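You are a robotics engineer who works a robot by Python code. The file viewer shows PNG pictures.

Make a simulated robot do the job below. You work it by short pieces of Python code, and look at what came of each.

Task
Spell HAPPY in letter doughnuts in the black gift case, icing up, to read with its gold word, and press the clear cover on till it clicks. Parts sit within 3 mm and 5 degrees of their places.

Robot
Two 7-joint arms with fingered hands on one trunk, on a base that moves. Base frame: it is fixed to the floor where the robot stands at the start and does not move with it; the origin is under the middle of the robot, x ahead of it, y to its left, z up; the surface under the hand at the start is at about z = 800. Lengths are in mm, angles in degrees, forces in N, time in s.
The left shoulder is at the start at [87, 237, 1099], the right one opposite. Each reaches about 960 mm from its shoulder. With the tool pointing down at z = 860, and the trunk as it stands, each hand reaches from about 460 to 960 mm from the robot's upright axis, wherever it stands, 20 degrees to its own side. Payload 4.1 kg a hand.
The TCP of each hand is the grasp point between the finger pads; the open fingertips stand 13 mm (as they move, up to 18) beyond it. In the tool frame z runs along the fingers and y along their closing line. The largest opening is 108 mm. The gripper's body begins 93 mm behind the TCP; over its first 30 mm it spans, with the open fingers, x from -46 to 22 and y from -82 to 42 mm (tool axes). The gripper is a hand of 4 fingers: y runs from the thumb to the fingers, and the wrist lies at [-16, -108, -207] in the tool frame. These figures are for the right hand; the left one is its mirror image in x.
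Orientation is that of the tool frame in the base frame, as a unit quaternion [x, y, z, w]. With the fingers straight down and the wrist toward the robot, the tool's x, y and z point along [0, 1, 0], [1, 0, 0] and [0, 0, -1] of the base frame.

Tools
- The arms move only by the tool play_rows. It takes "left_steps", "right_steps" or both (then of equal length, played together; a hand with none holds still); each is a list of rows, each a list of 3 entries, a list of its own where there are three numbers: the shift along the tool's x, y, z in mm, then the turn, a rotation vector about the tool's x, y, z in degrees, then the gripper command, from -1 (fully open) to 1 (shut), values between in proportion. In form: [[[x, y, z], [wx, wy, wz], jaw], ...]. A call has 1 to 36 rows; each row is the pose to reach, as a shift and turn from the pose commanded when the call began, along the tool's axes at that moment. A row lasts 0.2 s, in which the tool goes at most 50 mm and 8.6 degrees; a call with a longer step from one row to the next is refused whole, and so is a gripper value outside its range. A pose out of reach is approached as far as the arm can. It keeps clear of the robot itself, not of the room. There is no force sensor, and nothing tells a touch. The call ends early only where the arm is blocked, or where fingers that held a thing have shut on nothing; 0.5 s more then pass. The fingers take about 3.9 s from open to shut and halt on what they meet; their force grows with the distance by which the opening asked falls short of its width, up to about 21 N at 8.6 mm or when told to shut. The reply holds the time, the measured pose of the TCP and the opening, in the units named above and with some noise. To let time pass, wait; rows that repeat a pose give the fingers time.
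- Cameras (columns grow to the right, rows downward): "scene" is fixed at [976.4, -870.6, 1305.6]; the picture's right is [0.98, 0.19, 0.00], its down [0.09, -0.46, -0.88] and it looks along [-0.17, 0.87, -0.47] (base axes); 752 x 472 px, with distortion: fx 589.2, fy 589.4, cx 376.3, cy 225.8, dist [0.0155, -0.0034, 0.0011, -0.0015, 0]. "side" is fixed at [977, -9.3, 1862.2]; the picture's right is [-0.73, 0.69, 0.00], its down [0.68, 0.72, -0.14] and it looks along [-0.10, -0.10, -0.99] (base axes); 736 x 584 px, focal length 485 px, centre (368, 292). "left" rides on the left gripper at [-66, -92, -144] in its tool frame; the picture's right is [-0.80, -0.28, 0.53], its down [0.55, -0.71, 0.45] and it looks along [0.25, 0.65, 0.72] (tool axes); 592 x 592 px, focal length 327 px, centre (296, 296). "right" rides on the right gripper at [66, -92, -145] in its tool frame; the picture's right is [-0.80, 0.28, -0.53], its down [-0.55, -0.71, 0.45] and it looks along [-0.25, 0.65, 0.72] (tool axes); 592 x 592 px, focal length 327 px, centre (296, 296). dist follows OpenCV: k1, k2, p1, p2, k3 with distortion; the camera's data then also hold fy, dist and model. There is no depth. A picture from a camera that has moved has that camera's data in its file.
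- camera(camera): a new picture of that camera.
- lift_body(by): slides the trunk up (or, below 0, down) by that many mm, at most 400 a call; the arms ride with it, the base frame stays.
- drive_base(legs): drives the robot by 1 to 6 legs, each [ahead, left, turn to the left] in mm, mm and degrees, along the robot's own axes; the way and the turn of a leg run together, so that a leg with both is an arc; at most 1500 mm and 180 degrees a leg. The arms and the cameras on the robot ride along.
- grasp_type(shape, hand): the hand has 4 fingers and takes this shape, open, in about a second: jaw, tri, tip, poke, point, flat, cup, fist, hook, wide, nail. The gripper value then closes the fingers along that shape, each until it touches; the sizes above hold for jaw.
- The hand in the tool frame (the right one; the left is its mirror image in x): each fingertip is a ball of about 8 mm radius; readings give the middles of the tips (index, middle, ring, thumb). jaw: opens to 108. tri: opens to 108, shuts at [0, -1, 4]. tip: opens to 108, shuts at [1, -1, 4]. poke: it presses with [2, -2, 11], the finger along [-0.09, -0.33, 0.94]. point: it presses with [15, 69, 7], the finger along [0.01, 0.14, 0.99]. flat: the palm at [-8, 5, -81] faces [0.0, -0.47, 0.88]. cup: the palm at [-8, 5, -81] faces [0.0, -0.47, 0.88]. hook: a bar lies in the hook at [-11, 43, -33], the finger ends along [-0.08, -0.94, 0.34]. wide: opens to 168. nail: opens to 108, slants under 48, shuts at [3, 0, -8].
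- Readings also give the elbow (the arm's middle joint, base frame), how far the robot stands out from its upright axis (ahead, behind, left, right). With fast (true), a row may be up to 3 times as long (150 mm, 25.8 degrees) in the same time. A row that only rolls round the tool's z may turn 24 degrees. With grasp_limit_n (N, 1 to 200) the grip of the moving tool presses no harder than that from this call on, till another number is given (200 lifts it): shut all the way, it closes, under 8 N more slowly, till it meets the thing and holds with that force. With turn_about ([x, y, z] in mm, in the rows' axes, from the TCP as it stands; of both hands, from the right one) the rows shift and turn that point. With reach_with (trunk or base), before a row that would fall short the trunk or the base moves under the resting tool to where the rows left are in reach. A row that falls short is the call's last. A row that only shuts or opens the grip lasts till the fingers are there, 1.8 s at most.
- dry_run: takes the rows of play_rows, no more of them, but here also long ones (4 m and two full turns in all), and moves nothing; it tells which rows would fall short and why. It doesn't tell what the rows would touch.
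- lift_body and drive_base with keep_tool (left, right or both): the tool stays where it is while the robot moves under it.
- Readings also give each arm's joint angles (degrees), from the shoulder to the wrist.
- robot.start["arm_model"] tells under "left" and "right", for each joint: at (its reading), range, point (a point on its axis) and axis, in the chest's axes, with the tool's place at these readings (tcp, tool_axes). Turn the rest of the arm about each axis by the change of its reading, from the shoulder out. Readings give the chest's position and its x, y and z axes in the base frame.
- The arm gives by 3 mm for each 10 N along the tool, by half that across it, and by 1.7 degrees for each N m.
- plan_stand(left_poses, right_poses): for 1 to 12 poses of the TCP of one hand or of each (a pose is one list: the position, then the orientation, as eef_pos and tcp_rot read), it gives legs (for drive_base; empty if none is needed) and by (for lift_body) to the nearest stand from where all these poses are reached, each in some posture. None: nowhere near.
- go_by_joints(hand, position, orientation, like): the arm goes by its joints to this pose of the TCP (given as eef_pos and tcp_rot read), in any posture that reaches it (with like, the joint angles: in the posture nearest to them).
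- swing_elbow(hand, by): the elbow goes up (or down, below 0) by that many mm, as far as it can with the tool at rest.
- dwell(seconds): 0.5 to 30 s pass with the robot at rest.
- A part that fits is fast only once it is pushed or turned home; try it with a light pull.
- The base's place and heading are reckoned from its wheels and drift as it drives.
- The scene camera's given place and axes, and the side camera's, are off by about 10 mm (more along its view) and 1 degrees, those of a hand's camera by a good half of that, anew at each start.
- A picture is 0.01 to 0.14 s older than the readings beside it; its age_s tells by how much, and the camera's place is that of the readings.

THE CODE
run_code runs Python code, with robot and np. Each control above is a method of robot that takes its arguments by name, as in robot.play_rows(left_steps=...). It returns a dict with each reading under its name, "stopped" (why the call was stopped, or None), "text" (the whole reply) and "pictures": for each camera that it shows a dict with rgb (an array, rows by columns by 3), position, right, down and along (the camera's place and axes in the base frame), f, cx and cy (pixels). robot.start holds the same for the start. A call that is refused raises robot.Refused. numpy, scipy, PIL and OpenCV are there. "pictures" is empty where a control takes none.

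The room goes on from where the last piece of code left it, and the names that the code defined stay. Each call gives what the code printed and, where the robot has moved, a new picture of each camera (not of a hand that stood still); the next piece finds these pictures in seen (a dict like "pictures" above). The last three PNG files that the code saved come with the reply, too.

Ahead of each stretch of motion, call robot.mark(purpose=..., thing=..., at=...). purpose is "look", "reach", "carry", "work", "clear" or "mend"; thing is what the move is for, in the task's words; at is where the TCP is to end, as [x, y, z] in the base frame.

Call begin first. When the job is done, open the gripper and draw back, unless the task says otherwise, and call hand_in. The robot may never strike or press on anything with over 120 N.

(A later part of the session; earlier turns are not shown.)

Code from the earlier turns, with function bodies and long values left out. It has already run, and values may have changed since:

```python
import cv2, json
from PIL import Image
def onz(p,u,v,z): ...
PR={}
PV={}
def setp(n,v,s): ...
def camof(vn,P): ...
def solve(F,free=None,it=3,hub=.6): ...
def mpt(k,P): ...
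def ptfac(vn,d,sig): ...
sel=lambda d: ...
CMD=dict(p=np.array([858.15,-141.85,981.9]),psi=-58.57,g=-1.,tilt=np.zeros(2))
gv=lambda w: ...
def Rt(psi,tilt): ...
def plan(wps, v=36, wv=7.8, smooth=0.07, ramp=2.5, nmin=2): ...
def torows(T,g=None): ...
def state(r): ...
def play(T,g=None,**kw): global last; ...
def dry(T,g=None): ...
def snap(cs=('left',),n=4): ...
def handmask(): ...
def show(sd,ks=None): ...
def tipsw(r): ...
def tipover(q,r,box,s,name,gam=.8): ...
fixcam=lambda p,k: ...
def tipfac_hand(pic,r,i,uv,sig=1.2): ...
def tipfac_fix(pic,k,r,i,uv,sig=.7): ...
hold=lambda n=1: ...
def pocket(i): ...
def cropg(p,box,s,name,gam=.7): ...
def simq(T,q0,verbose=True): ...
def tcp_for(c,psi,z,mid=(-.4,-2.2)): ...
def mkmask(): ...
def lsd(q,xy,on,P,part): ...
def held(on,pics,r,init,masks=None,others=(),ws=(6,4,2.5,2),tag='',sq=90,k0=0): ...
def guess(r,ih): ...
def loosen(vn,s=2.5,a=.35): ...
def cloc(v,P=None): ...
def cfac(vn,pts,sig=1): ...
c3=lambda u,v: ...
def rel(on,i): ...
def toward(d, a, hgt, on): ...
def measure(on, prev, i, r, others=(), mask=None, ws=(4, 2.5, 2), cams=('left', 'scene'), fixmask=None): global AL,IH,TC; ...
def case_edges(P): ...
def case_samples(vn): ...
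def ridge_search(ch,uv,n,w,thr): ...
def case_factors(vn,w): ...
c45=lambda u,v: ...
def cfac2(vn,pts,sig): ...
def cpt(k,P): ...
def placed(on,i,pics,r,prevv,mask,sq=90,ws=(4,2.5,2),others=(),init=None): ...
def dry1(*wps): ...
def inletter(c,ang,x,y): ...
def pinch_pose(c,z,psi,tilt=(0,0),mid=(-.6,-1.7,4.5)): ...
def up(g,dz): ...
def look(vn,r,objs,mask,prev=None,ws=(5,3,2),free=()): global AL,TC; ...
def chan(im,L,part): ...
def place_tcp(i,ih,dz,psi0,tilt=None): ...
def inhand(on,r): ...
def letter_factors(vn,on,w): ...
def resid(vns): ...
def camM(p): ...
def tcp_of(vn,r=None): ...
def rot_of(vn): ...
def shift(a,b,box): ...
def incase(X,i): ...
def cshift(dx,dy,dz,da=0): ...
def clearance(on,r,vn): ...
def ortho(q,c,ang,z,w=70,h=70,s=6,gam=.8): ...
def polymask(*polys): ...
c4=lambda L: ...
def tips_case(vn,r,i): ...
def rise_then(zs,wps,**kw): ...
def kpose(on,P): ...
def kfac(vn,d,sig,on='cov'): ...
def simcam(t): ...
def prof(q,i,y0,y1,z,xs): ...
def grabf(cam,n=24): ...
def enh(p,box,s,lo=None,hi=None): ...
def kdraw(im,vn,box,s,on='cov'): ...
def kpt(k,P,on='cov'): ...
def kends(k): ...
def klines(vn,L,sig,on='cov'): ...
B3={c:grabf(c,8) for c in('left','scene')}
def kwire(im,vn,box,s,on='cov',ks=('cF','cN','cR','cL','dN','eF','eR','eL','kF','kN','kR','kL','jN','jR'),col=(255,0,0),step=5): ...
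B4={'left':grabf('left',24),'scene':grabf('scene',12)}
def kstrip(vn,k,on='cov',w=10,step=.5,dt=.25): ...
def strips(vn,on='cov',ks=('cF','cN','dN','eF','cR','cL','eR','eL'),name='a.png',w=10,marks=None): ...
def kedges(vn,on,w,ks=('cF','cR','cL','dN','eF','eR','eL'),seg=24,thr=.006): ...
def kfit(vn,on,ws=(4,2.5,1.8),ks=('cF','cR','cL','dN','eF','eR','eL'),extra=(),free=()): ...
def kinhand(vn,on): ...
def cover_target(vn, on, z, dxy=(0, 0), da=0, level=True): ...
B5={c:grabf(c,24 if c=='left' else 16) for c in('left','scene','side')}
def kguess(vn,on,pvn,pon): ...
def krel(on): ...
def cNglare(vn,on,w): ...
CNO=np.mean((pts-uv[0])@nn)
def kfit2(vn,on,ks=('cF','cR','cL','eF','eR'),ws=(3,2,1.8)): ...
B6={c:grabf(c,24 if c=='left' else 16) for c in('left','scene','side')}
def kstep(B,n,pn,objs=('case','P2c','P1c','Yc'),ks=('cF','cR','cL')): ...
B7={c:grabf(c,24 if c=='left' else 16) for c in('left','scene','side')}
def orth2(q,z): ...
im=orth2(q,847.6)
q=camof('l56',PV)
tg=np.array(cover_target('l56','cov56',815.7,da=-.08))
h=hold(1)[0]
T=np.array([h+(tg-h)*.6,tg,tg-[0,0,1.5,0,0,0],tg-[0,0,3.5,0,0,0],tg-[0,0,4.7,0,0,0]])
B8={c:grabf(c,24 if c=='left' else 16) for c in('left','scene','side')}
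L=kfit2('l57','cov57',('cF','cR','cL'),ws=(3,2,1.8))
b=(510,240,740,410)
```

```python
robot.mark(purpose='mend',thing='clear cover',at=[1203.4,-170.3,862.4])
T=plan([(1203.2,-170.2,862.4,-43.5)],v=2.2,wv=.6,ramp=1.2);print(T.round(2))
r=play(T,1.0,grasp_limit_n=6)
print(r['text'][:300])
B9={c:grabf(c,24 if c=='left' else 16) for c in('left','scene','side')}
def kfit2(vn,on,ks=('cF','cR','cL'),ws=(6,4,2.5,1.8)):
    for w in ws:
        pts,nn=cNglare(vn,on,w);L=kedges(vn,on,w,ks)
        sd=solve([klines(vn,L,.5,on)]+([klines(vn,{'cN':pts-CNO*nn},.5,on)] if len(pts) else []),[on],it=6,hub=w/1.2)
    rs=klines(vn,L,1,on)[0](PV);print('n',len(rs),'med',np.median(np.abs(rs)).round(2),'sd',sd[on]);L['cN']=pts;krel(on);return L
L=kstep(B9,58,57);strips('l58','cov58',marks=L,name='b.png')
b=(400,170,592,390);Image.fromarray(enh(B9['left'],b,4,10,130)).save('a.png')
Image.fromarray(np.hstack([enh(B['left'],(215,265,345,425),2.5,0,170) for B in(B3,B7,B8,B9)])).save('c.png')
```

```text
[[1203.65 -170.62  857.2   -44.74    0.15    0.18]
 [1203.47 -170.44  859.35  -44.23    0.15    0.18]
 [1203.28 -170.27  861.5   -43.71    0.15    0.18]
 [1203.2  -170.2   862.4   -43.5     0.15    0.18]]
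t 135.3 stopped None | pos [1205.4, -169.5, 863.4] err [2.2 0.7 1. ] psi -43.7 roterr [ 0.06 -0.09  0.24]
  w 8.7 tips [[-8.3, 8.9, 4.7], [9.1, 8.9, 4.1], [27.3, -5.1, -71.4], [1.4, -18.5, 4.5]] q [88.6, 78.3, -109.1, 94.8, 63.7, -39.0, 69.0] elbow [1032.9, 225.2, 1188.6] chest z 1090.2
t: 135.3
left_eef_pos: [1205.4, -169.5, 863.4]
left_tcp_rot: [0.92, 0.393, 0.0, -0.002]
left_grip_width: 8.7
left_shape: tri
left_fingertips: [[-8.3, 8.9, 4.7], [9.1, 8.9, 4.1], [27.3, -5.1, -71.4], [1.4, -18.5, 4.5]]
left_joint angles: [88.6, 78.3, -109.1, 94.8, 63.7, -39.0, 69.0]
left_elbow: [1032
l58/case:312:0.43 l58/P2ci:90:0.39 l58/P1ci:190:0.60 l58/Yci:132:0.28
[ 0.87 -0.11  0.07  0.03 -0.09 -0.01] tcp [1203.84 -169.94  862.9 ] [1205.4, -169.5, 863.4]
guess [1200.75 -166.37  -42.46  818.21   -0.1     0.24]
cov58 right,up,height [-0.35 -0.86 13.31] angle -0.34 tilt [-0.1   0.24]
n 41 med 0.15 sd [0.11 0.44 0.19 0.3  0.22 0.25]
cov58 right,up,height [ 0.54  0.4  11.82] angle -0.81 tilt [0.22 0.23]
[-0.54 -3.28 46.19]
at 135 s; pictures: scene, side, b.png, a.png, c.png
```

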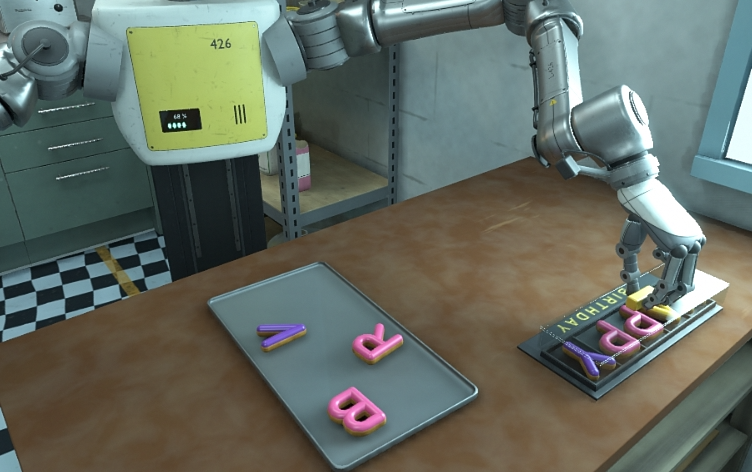

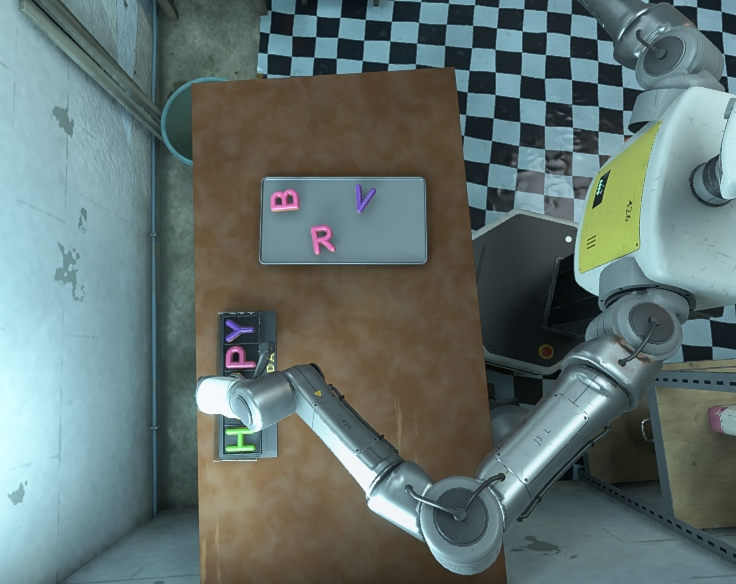

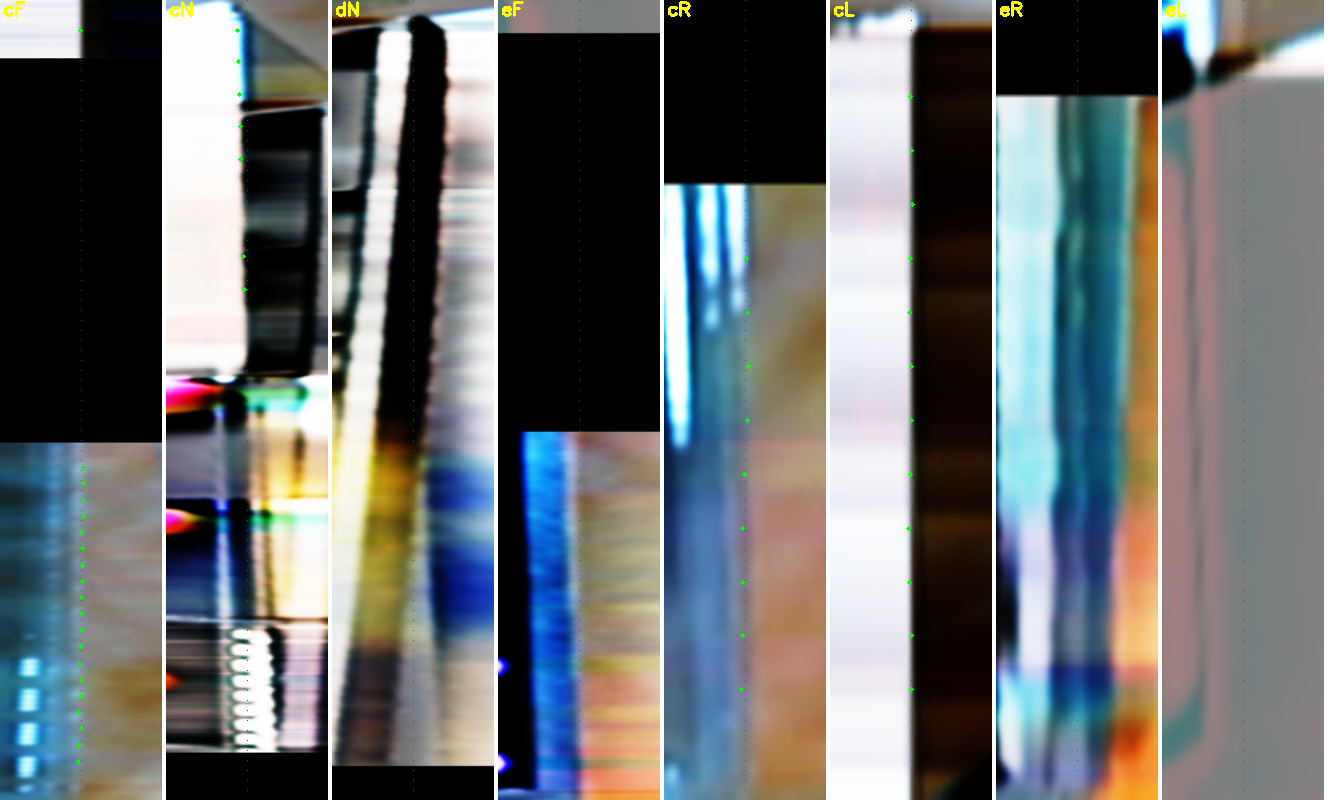

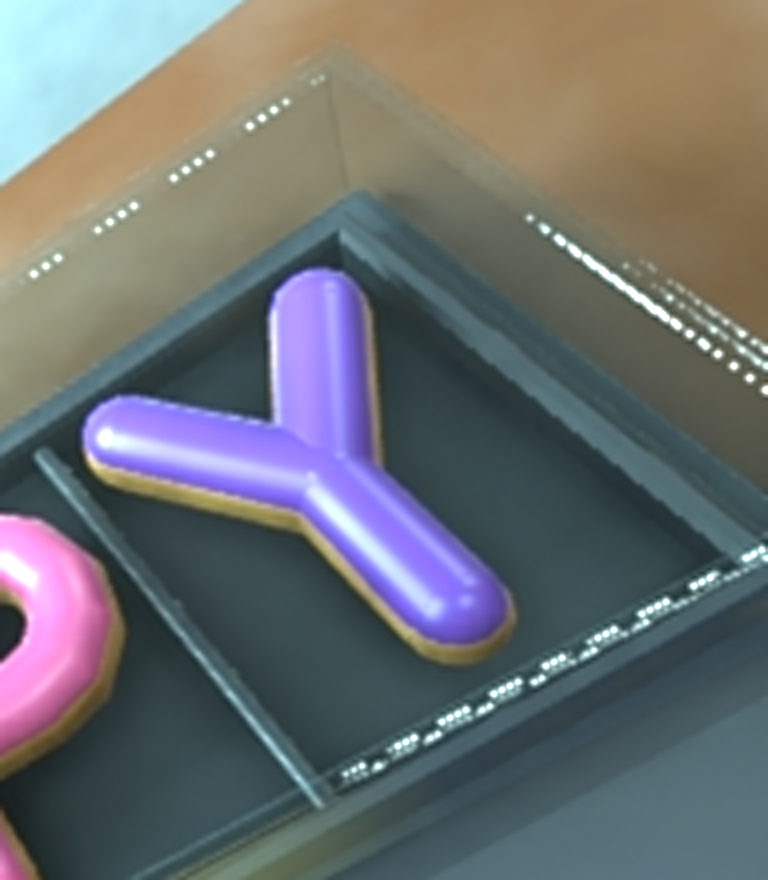

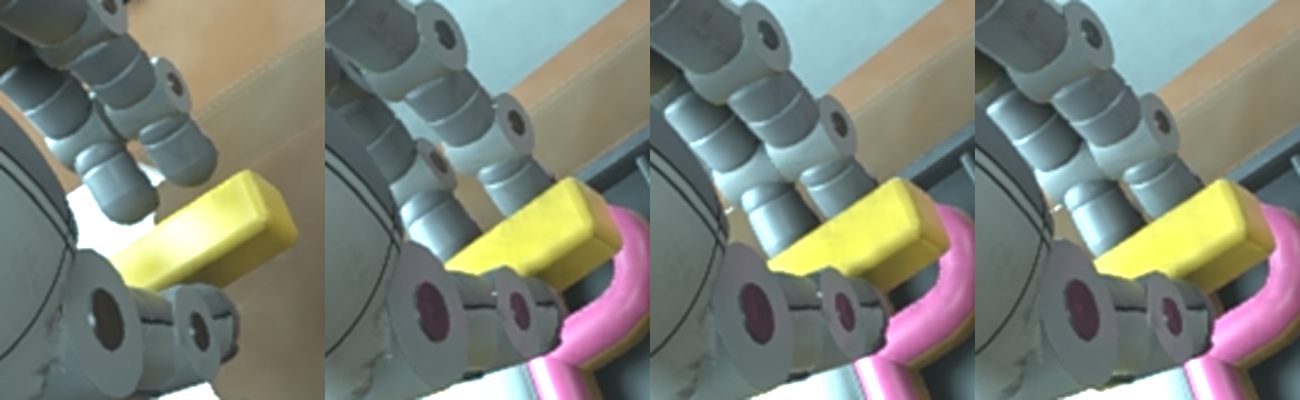

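```python
def cNspark(vn,on):
    S,ok,uv,nn,ss=kstrip(vn,'cN',on,9);lum=S[...,0];b=np.clip(np.minimum(S[...,0],S[...,1])-110,0,None)*(np.abs(S[...,0]-S[...,1])<45);pts=[]
    for i in range(int(len(uv)*.72),len(uv)-24,12):
        if ok[i:i+24].all() and b[i:i+24].sum()>1500:
            m=b[i:i+24].sum(0);m=np.minimum(m,.4*m.max());pts.append(uv[i:i+24].mean(0)+nn*(m@ss)/m.sum())
    return np.array(pts),nn,uv
for vn,on in(('l52','cov'),('l53','cov53'),('l54','cov54'),('l55','cov55'),('l56','cov56'),('l57','cov57'),('l58','cov58')):
    pts,nn,uv=cNspark(vn,on);print(vn,(pts-uv[0])@nn if len(pts) else None)
def sideyaw(n):
    vn,on='si%d'%n,'cov%d'%n;L=kedges(vn,on,1.8,('cF',),seg=30,thr=.02)['cF'];q=camof(vn,PV)
    X=np.array([incase(onz(q,u,v,PV[on][3]+31.7),2) for u,v in L]);X=X[(X[:,0]<-65)|(X[:,0]>35)];c=np.polyfit(X[:,0],X[:,1],1)
    return np.degrees(c[0]).round(2),c[1].round(2),np.std(X[:,1]-np.polyval(c,X[:,0])).round(2),len(X)
pts,nn,uv=cNspark('l52','cov');SPO=np.mean((pts-uv[0])@nn)
def kfit2(vn,on,ks=('cF','cR','cL'),ws=(6,4,2.5,1.8)):
    for w in ws:
        pts,nn=cNglare(vn,on,w);L=kedges(vn,on,w,ks);sp,_,_=cNspark(vn,on)
        sd=solve([klines(vn,L,.5,on)]+([klines(vn,{'cN':pts-CNO*nn},.5,on)] if len(pts) else [])+([klines(vn,{'cN':sp-SPO*nn},.5,on)] if len(sp) else []),[on],it=6,hub=w/1.2)
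    rs=klines(vn,L,1,on)[0](PV);print('n',len(rs),'med',np.median(np.abs(rs)).round(2),'sd',sd[on]);L['cN']=list(pts)+list(sp);krel(on);return L
for n in(54,55,56,57,58):
    PR['cov%d'%n][1][:]=[2,2,1.5,2,2,2];L=kfit2('l%d'%n,'cov%d'%n,ws=(3,2));print('   side',sideyaw(n))
strips('l58','cov58',marks=L,name='b.png')
```

```text
l52 [-2.43 -2.4  -2.32 -2.44]
l53 [-1.65 -1.69 -1.68 -1.71 -1.76]
l54 [-3.21 -3.33 -3.36]
l55 [-3.2]
l56 [-1.95 -1.97 -1.91 -1.92]
l57 [-2.36 -2.36]
l58 [0.34 0.47 0.59 0.66 0.35]
n 41 med 0.16 sd [0.11 0.28 0.08 0.19 0.21 0.15]
cov54 right,up,height [ 2.58  0.24 21.57] angle 0.04 tilt [-0.54 -0.76]
   side (np.float64(0.72), np.float64(45.71), np.float64(1.31), 23)
n 43 med 0.14 sd [0.1  0.26 0.08 0.18 0.19 0.14]
cov55 right,up,height [-0.96 -0.23 12.28] angle 1.77 tilt [0.5  0.79]
   side (np.float64(0.91), np.float64(45.72), np.float64(0.37), 14)
n 44 med 0.14 sd [0.09 0.23 0.07 0.16 0.17 0.12]
cov56 right,up,height [ 0.05 -0.09 11.02] angle 0.71 tilt [0.72 0.15]
   side (np.float64(-0.48), np.float64(46.44), np.float64(0.26), 14)
n 42 med 0.13 sd [0.1  0.26 0.08 0.18 0.19 0.14]
cov57 right,up,height [-0.1  -0.22 10.82] angle -1.45 tilt [0.14 0.33]
   side (np.float64(-1.87), np.float64(45.47), np.float64(1.01), 9)
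n 41 med 0.14 sd [0.11 0.26 0.06 0.18 0.21 0.14]
cov58 right,up,height [-0.17 -0.11 12.43] angle -1.27 tilt [ 0.49 -0.29]
   side (np.float64(-1.06), np.float64(46.08), np.float64(0.62), 11)
at 135 s; pictures: b.png
```

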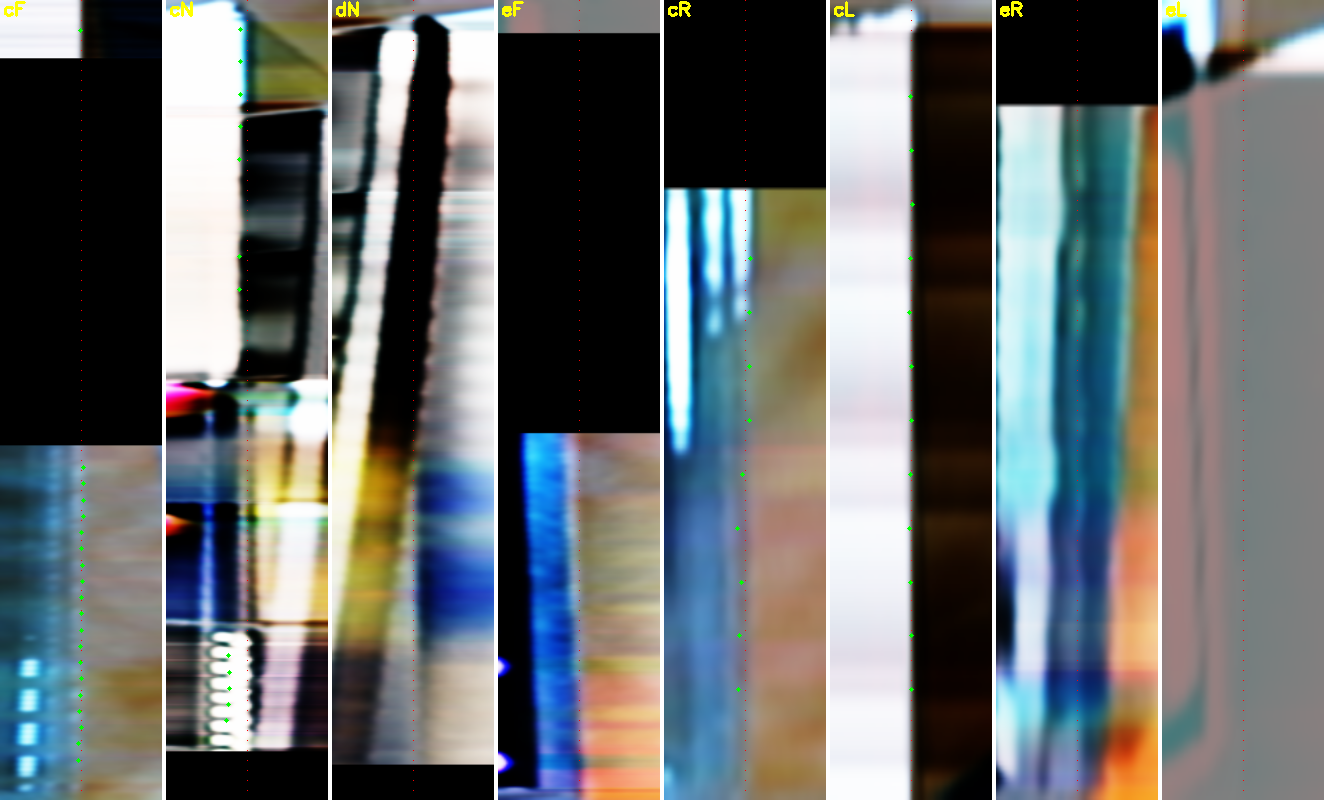

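```python
CMD['p']=tcp_of('l58');PV['cov58'][4:]-=[.1,.15];tg=np.array(cover_target('l58','cov58',816.7));PV['cov58'][4:]+=[.1,.15];print(np.round(tg,2),CMD)
h=hold(1)[0];T=np.array([h+(tg-h)*f for f in(.3,.75,1)])
r=play(T,1.0)
B10={c:grabf(c,24 if c=='left' else 16) for c in('left','scene','side')}
L=kstep(B10,59,58);strips('l59','cov59',marks=L,name='b.png')
b=(400,170,592,390);Image.fromarray(enh(B10['left'],b,5,10,130)).save('a.png')
b=(120,470,300,580);Image.fromarray(enh(B10['left'],b,6,10,200)).save('c.png')
```

```text
[1203.86 -170.55  862.24  -42.23    0.54    0.62] {'p': array([1203.84, -169.94,  862.9 ]), 'psi': np.float64(-43.5), 'g': 1.0, 'tilt': array([0.15, 0.18])}
t 136.4 stopped None | pos [1204.2, -170.5, 862.1] err [ 0.34  0.05 -0.14] psi -42.7 roterr [ 0.2  -0.04  0.48]
  w 8.7 tips [[-8.3, 8.9, 4.7], [9.1, 8.9, 4.1], [27.3, -5.1, -71.4], [1.4, -18.5, 4.5]] q [88.8, 77.7, -109.1, 94.6, 64.0, -40.3, 69.8] elbow [1037.4, 222.4, 1188.4] chest z 1090.2
l59/case:321:0.43 l59/P2ci:88:0.36 l59/P1ci:192:0.62 l59/Yci:122:0.35
[ 1.01  0.59 -1.26 -0.11 -0.13  0.01] tcp [1203.45 -170.37  862.3 ] [1204.2, -170.5, 862.1]
guess [1200.51 -166.99  -42.25  816.78   -0.15   -0.02]
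cov59 right,up,height [ 0.27 -0.62 11.89] angle -0.13 tilt [-0.15 -0.02]
n 41 med 0.16 sd [0.1  0.26 0.06 0.18 0.21 0.14]
cov59 right,up,height [ 0.72 -0.57 11.9 ] angle -0.21 tilt [-0.12 -0.43]
[-0.3  -3.76 45.56]
at 136 s; pictures: scene, side, b.png, a.png, c.png
```

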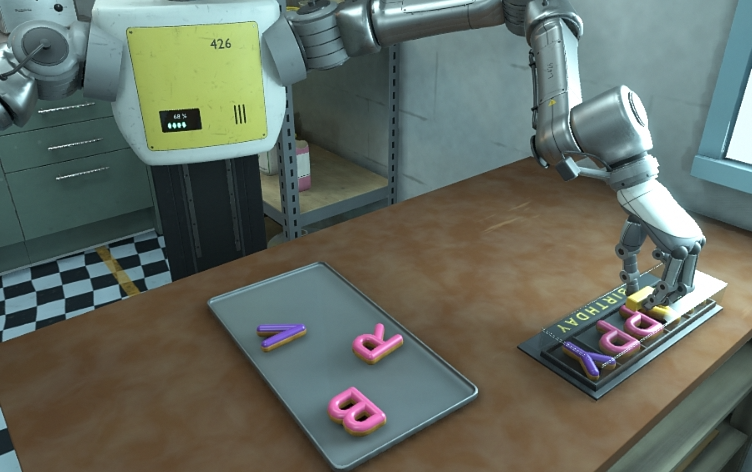

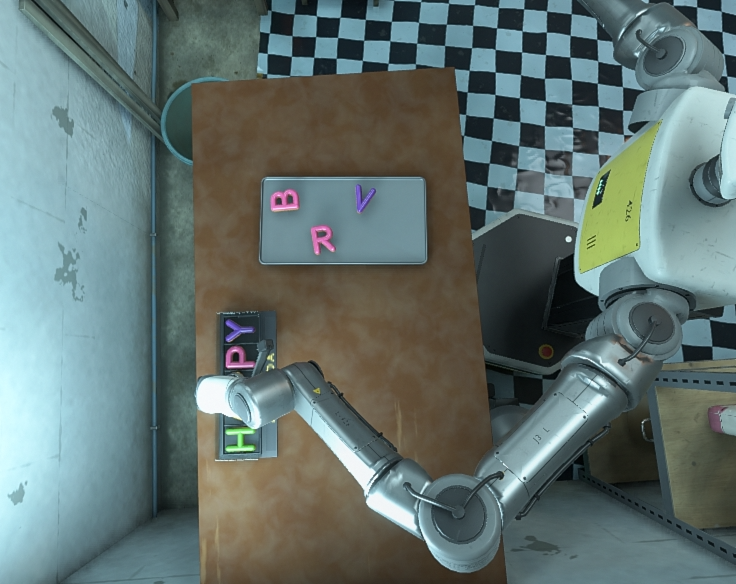

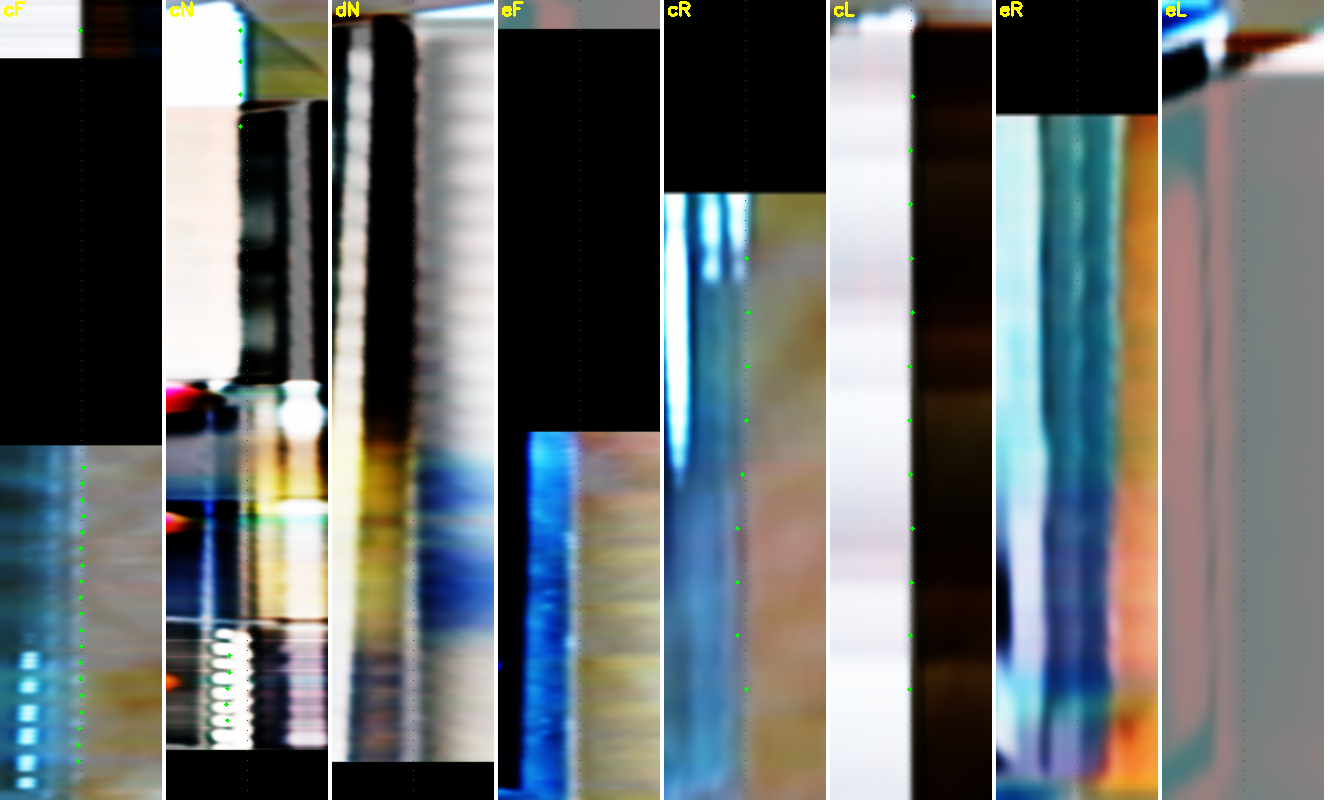

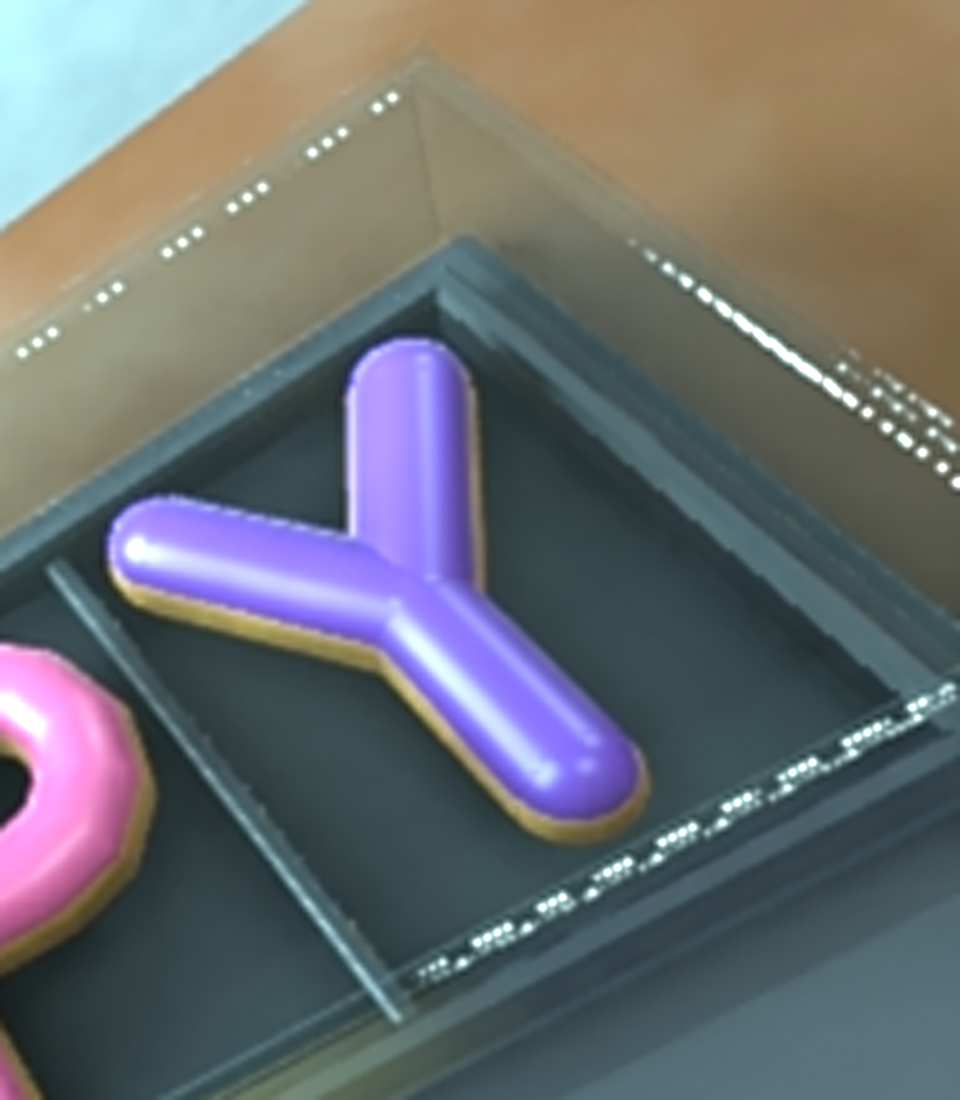

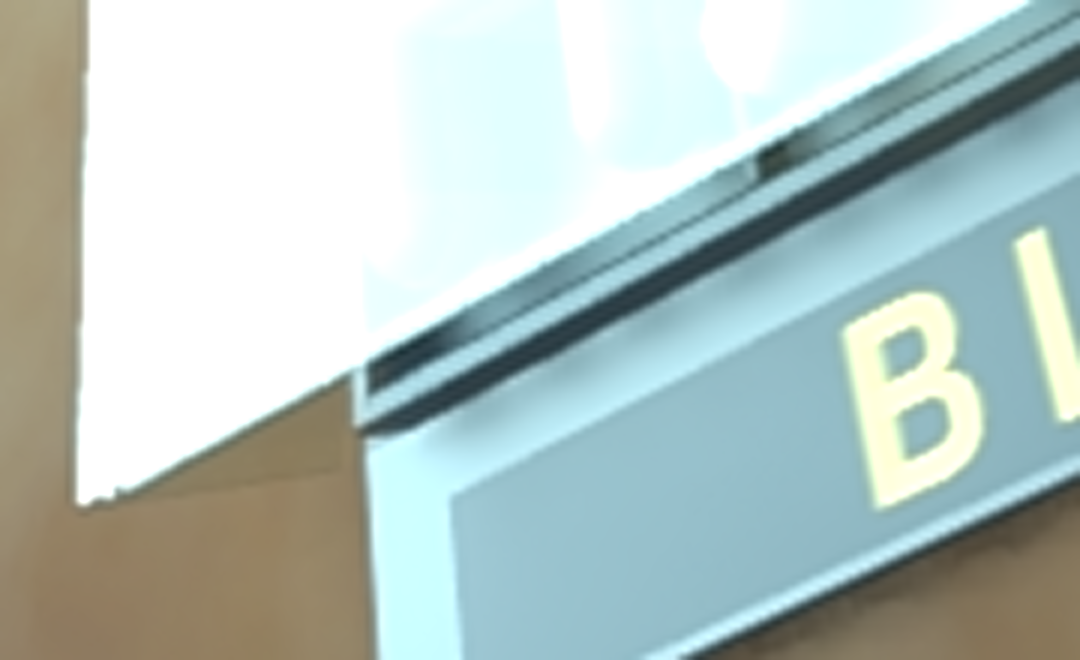

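```python
robot.mark(purpose='carry',thing='clear cover',at=[1203.9,-170.3,851.0])
CMD['p']=tcp_of('l59');tg=np.array(cover_target('l59','cov59',816.5,da=-.03));print(np.round(tg,2),CMD)
h=hold(1)[0];dz=lambda d:np.array([0,0,d,0,0,0]);T=np.array([h+(tg-h)*.8,tg,tg-dz(1),tg-dz(2.5),tg-dz(3.6)])
r=play(T,1.0)
B11={c:grabf(c,24 if c=='left' else 16) for c in('left','scene','side')}
L=kstep(B11,60,59);strips('l60','cov60',marks=L,name='b.png')
b=(400,170,592,390);Image.fromarray(enh(B11['left'],b,5,10,130)).save('a.png')
b=(510,240,740,410);Image.fromarray(enh(B11['scene'],b,6,0,170)).save('c.png')
```

```text
[1204.07 -170.39  862.01  -42.05    0.42    1.05] {'p': array([1203.45, -170.37,  862.3 ]), 'psi': np.float64(-42.23419295264056), 'g': 1.0, 'tilt': array([0.54, 0.62])}
t 137.9 stopped None | pos [1205.0, -169.3, 857.2] err [ 0.93  1.09 -1.21] psi -42.1 roterr [ 0.08 -0.2   0.05]
  w 8.7 tips [[-10.0, 9.0, 3.7], [8.9, 9.4, 4.7], [27.3, -5.1, -71.4], [1.3, -19.2, 3.9]] q [88.2, 77.5, -109.0, 94.6, 62.5, -40.5, 71.2] elbow [1033.1, 221.1, 1187.9] chest z 1090.2
l60/case:336:0.44 l60/P2ci:75:0.42 l60/P1ci:193:0.62 l60/Yci:121:0.33
[ 1.23  0.27 -0.65 -0.05 -0.04  0.08] tcp [1204.23 -170.06  857.58] [1205.0, -169.3, 857.2]
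guess [1201.38 -166.96  -41.82  812.05    0.14    0.  ]
cov60 right,up,height [-0.33  0.01  7.16] angle 0.30 tilt [0.14 0.  ]
n 41 med 0.07 sd [0.11 0.26 0.07 0.19 0.21 0.14]
cov60 right,up,height [ 0.28 -0.87  6.99] angle 0.04 tilt [-1.18 -0.63]
[-0.91 -4.63 45.73]
at 138 s; pictures: scene, left, side, b.png, a.png, c.png
```

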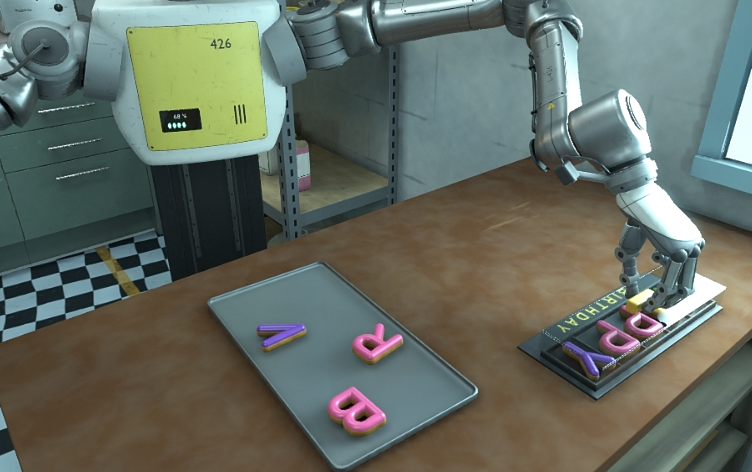

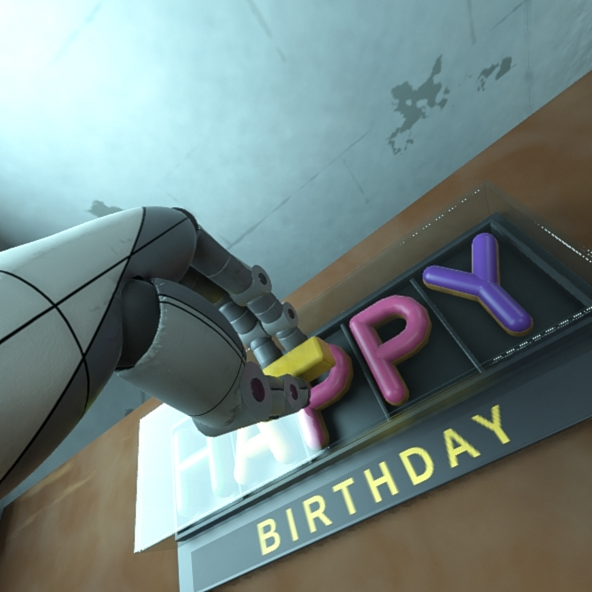

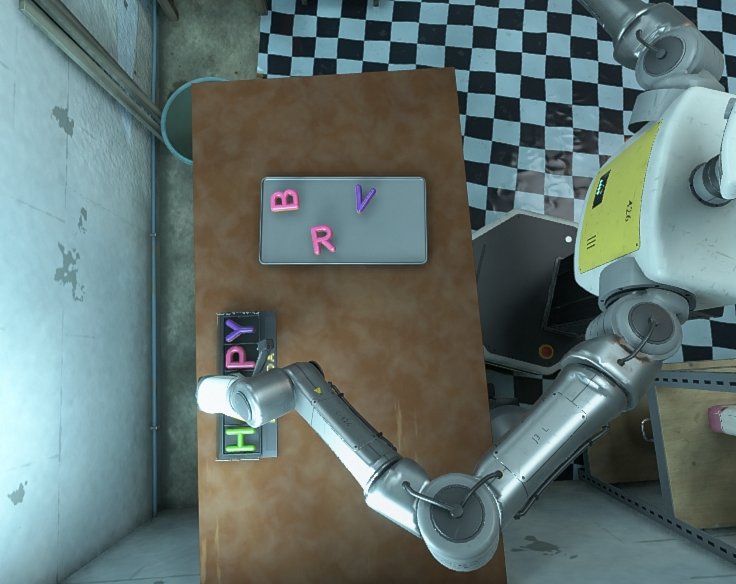

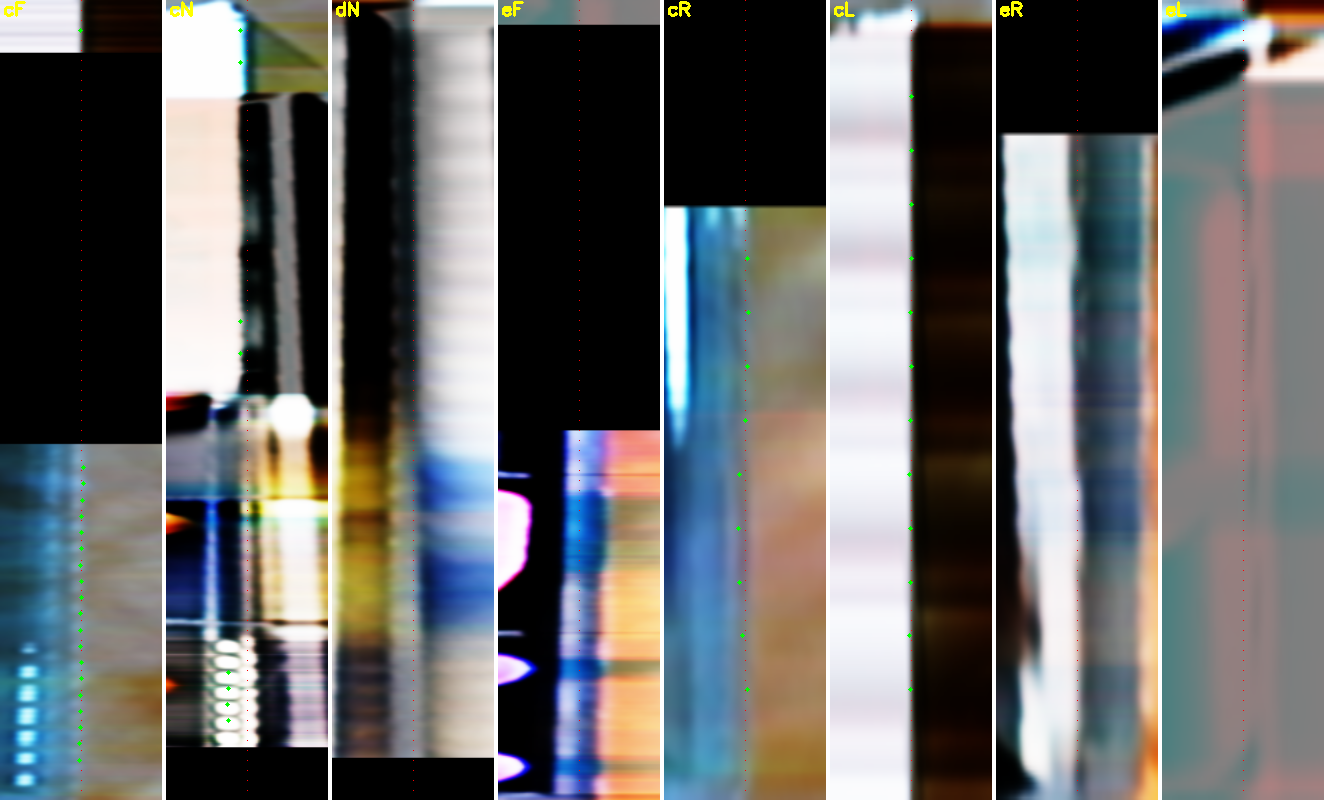

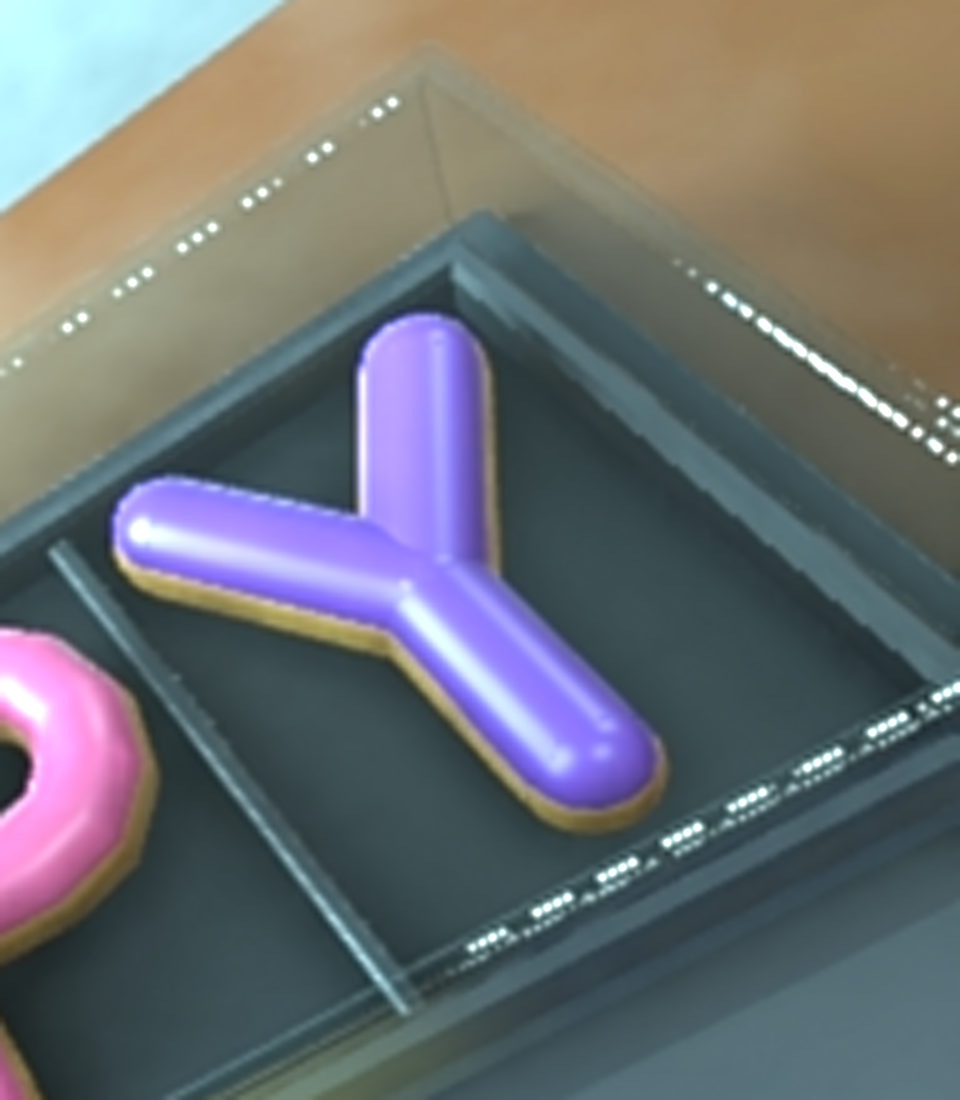

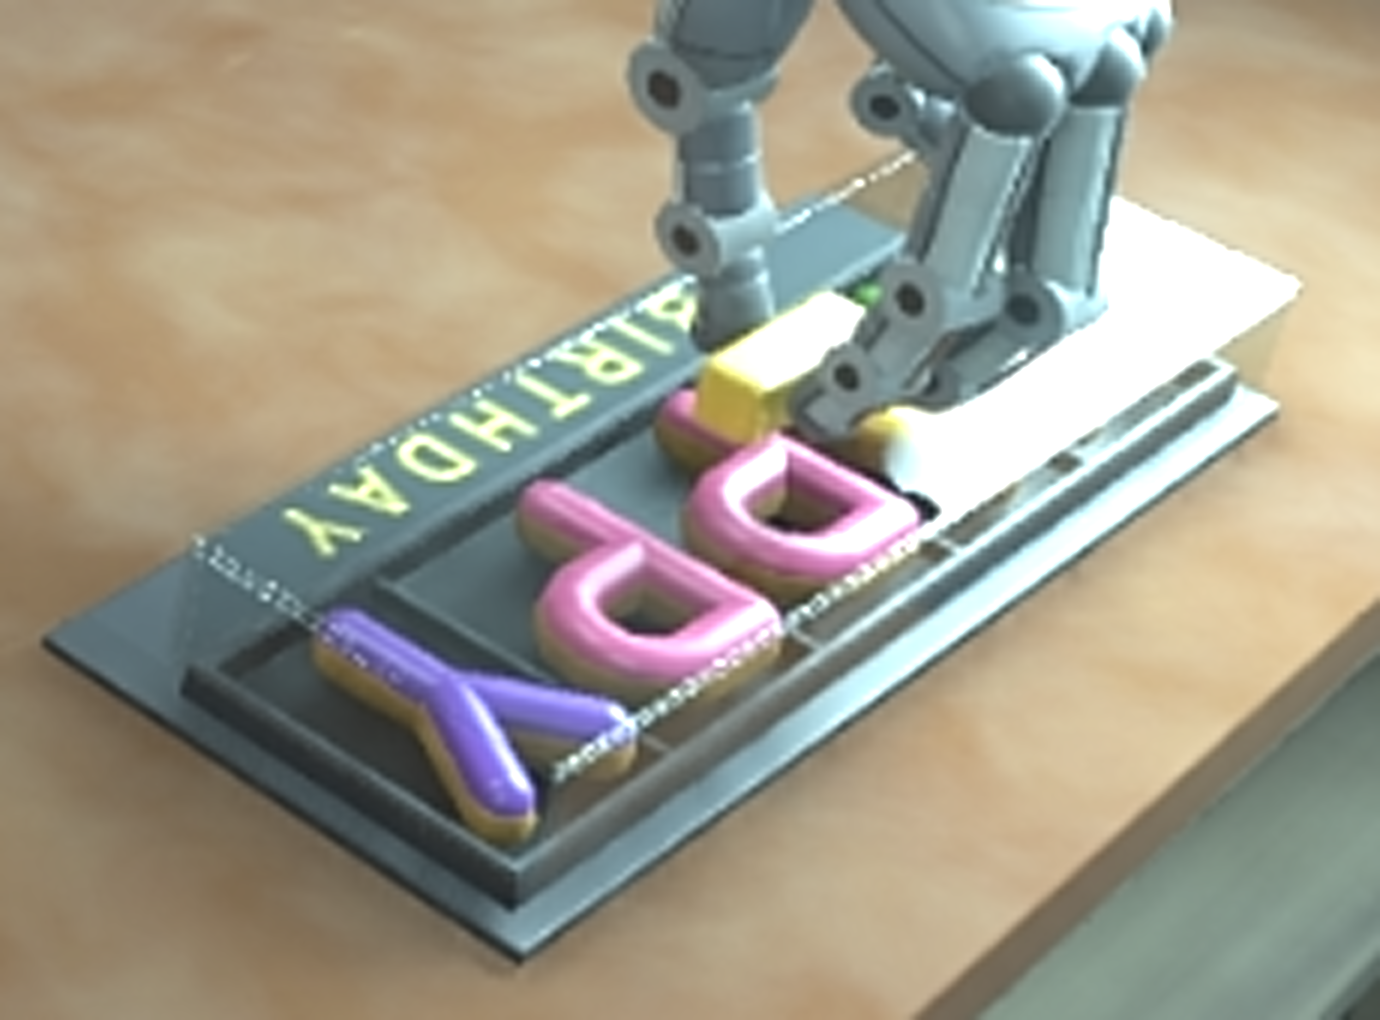

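```python
robot.mark(purpose='work',thing='clear cover',at=[1204.2,-170.5,849.0])
CMD['p']=tcp_of('l60');h=hold(1)[0]
T=np.array([h-dz(d)+np.array([.3,-.3,0,0,-.3,0])*min(d/4,1) for d in(1.5,4,6.5,8.5,10)])
r=play(T,1.0)
B12={c:grabf(c,24 if c=='left' else 16) for c in('left','scene','side')}
L=kstep(B12,61,60);print('gives',tcp_of('l61')-CMD['p']);strips('l61','cov61',marks=L,name='b.png')
b=(510,240,740,410);Image.fromarray(enh(B12['scene'],b,6,0,170)).save('c.png')
```

```text
t 139.4 stopped None | pos [1205.9, -171.0, 851.9] err [ 1.37 -0.64  4.32] psi -42.1 roterr [ 0.02 -0.23  0.05]
  w 9.4 tips [[-8.6, 7.8, 3.6], [9.6, 7.0, 4.0], [27.3, -5.1, -71.4], [1.3, -19.2, 3.9]] q [87.2, 77.1, -108.8, 94.1, 61.3, -40.0, 72.1] elbow [1034.7, 221.2, 1182.5] chest z 1089.4
l61/case:338:0.47 l61/P2ci:52:0.47 l61/P1ci:189:0.67 l61/Yci:111:0.35
[ 2.01  1.24 -1.3  -0.23 -0.06 -0.03] tcp [1203.36 -171.04  852.46] [1205.9, -171.0, 851.9]
guess [1199.62 -167.96  -42.03  806.74   -0.88   -0.63]
cov61 right,up,height [ 1.59 -0.62  1.84] angle 0.09 tilt [-0.88 -0.63]
n 41 med 0.17 sd [0.11 0.26 0.07 0.18 0.21 0.14]
cov61 right,up,height [ 0.85 -0.45  3.01] angle 0.11 tilt [0.13 0.26]
[-0.16 -4.47 44.57]
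gives [-1.17 -0.68  4.88]
at 139 s; pictures: scene, left, side, b.png, c.png
```

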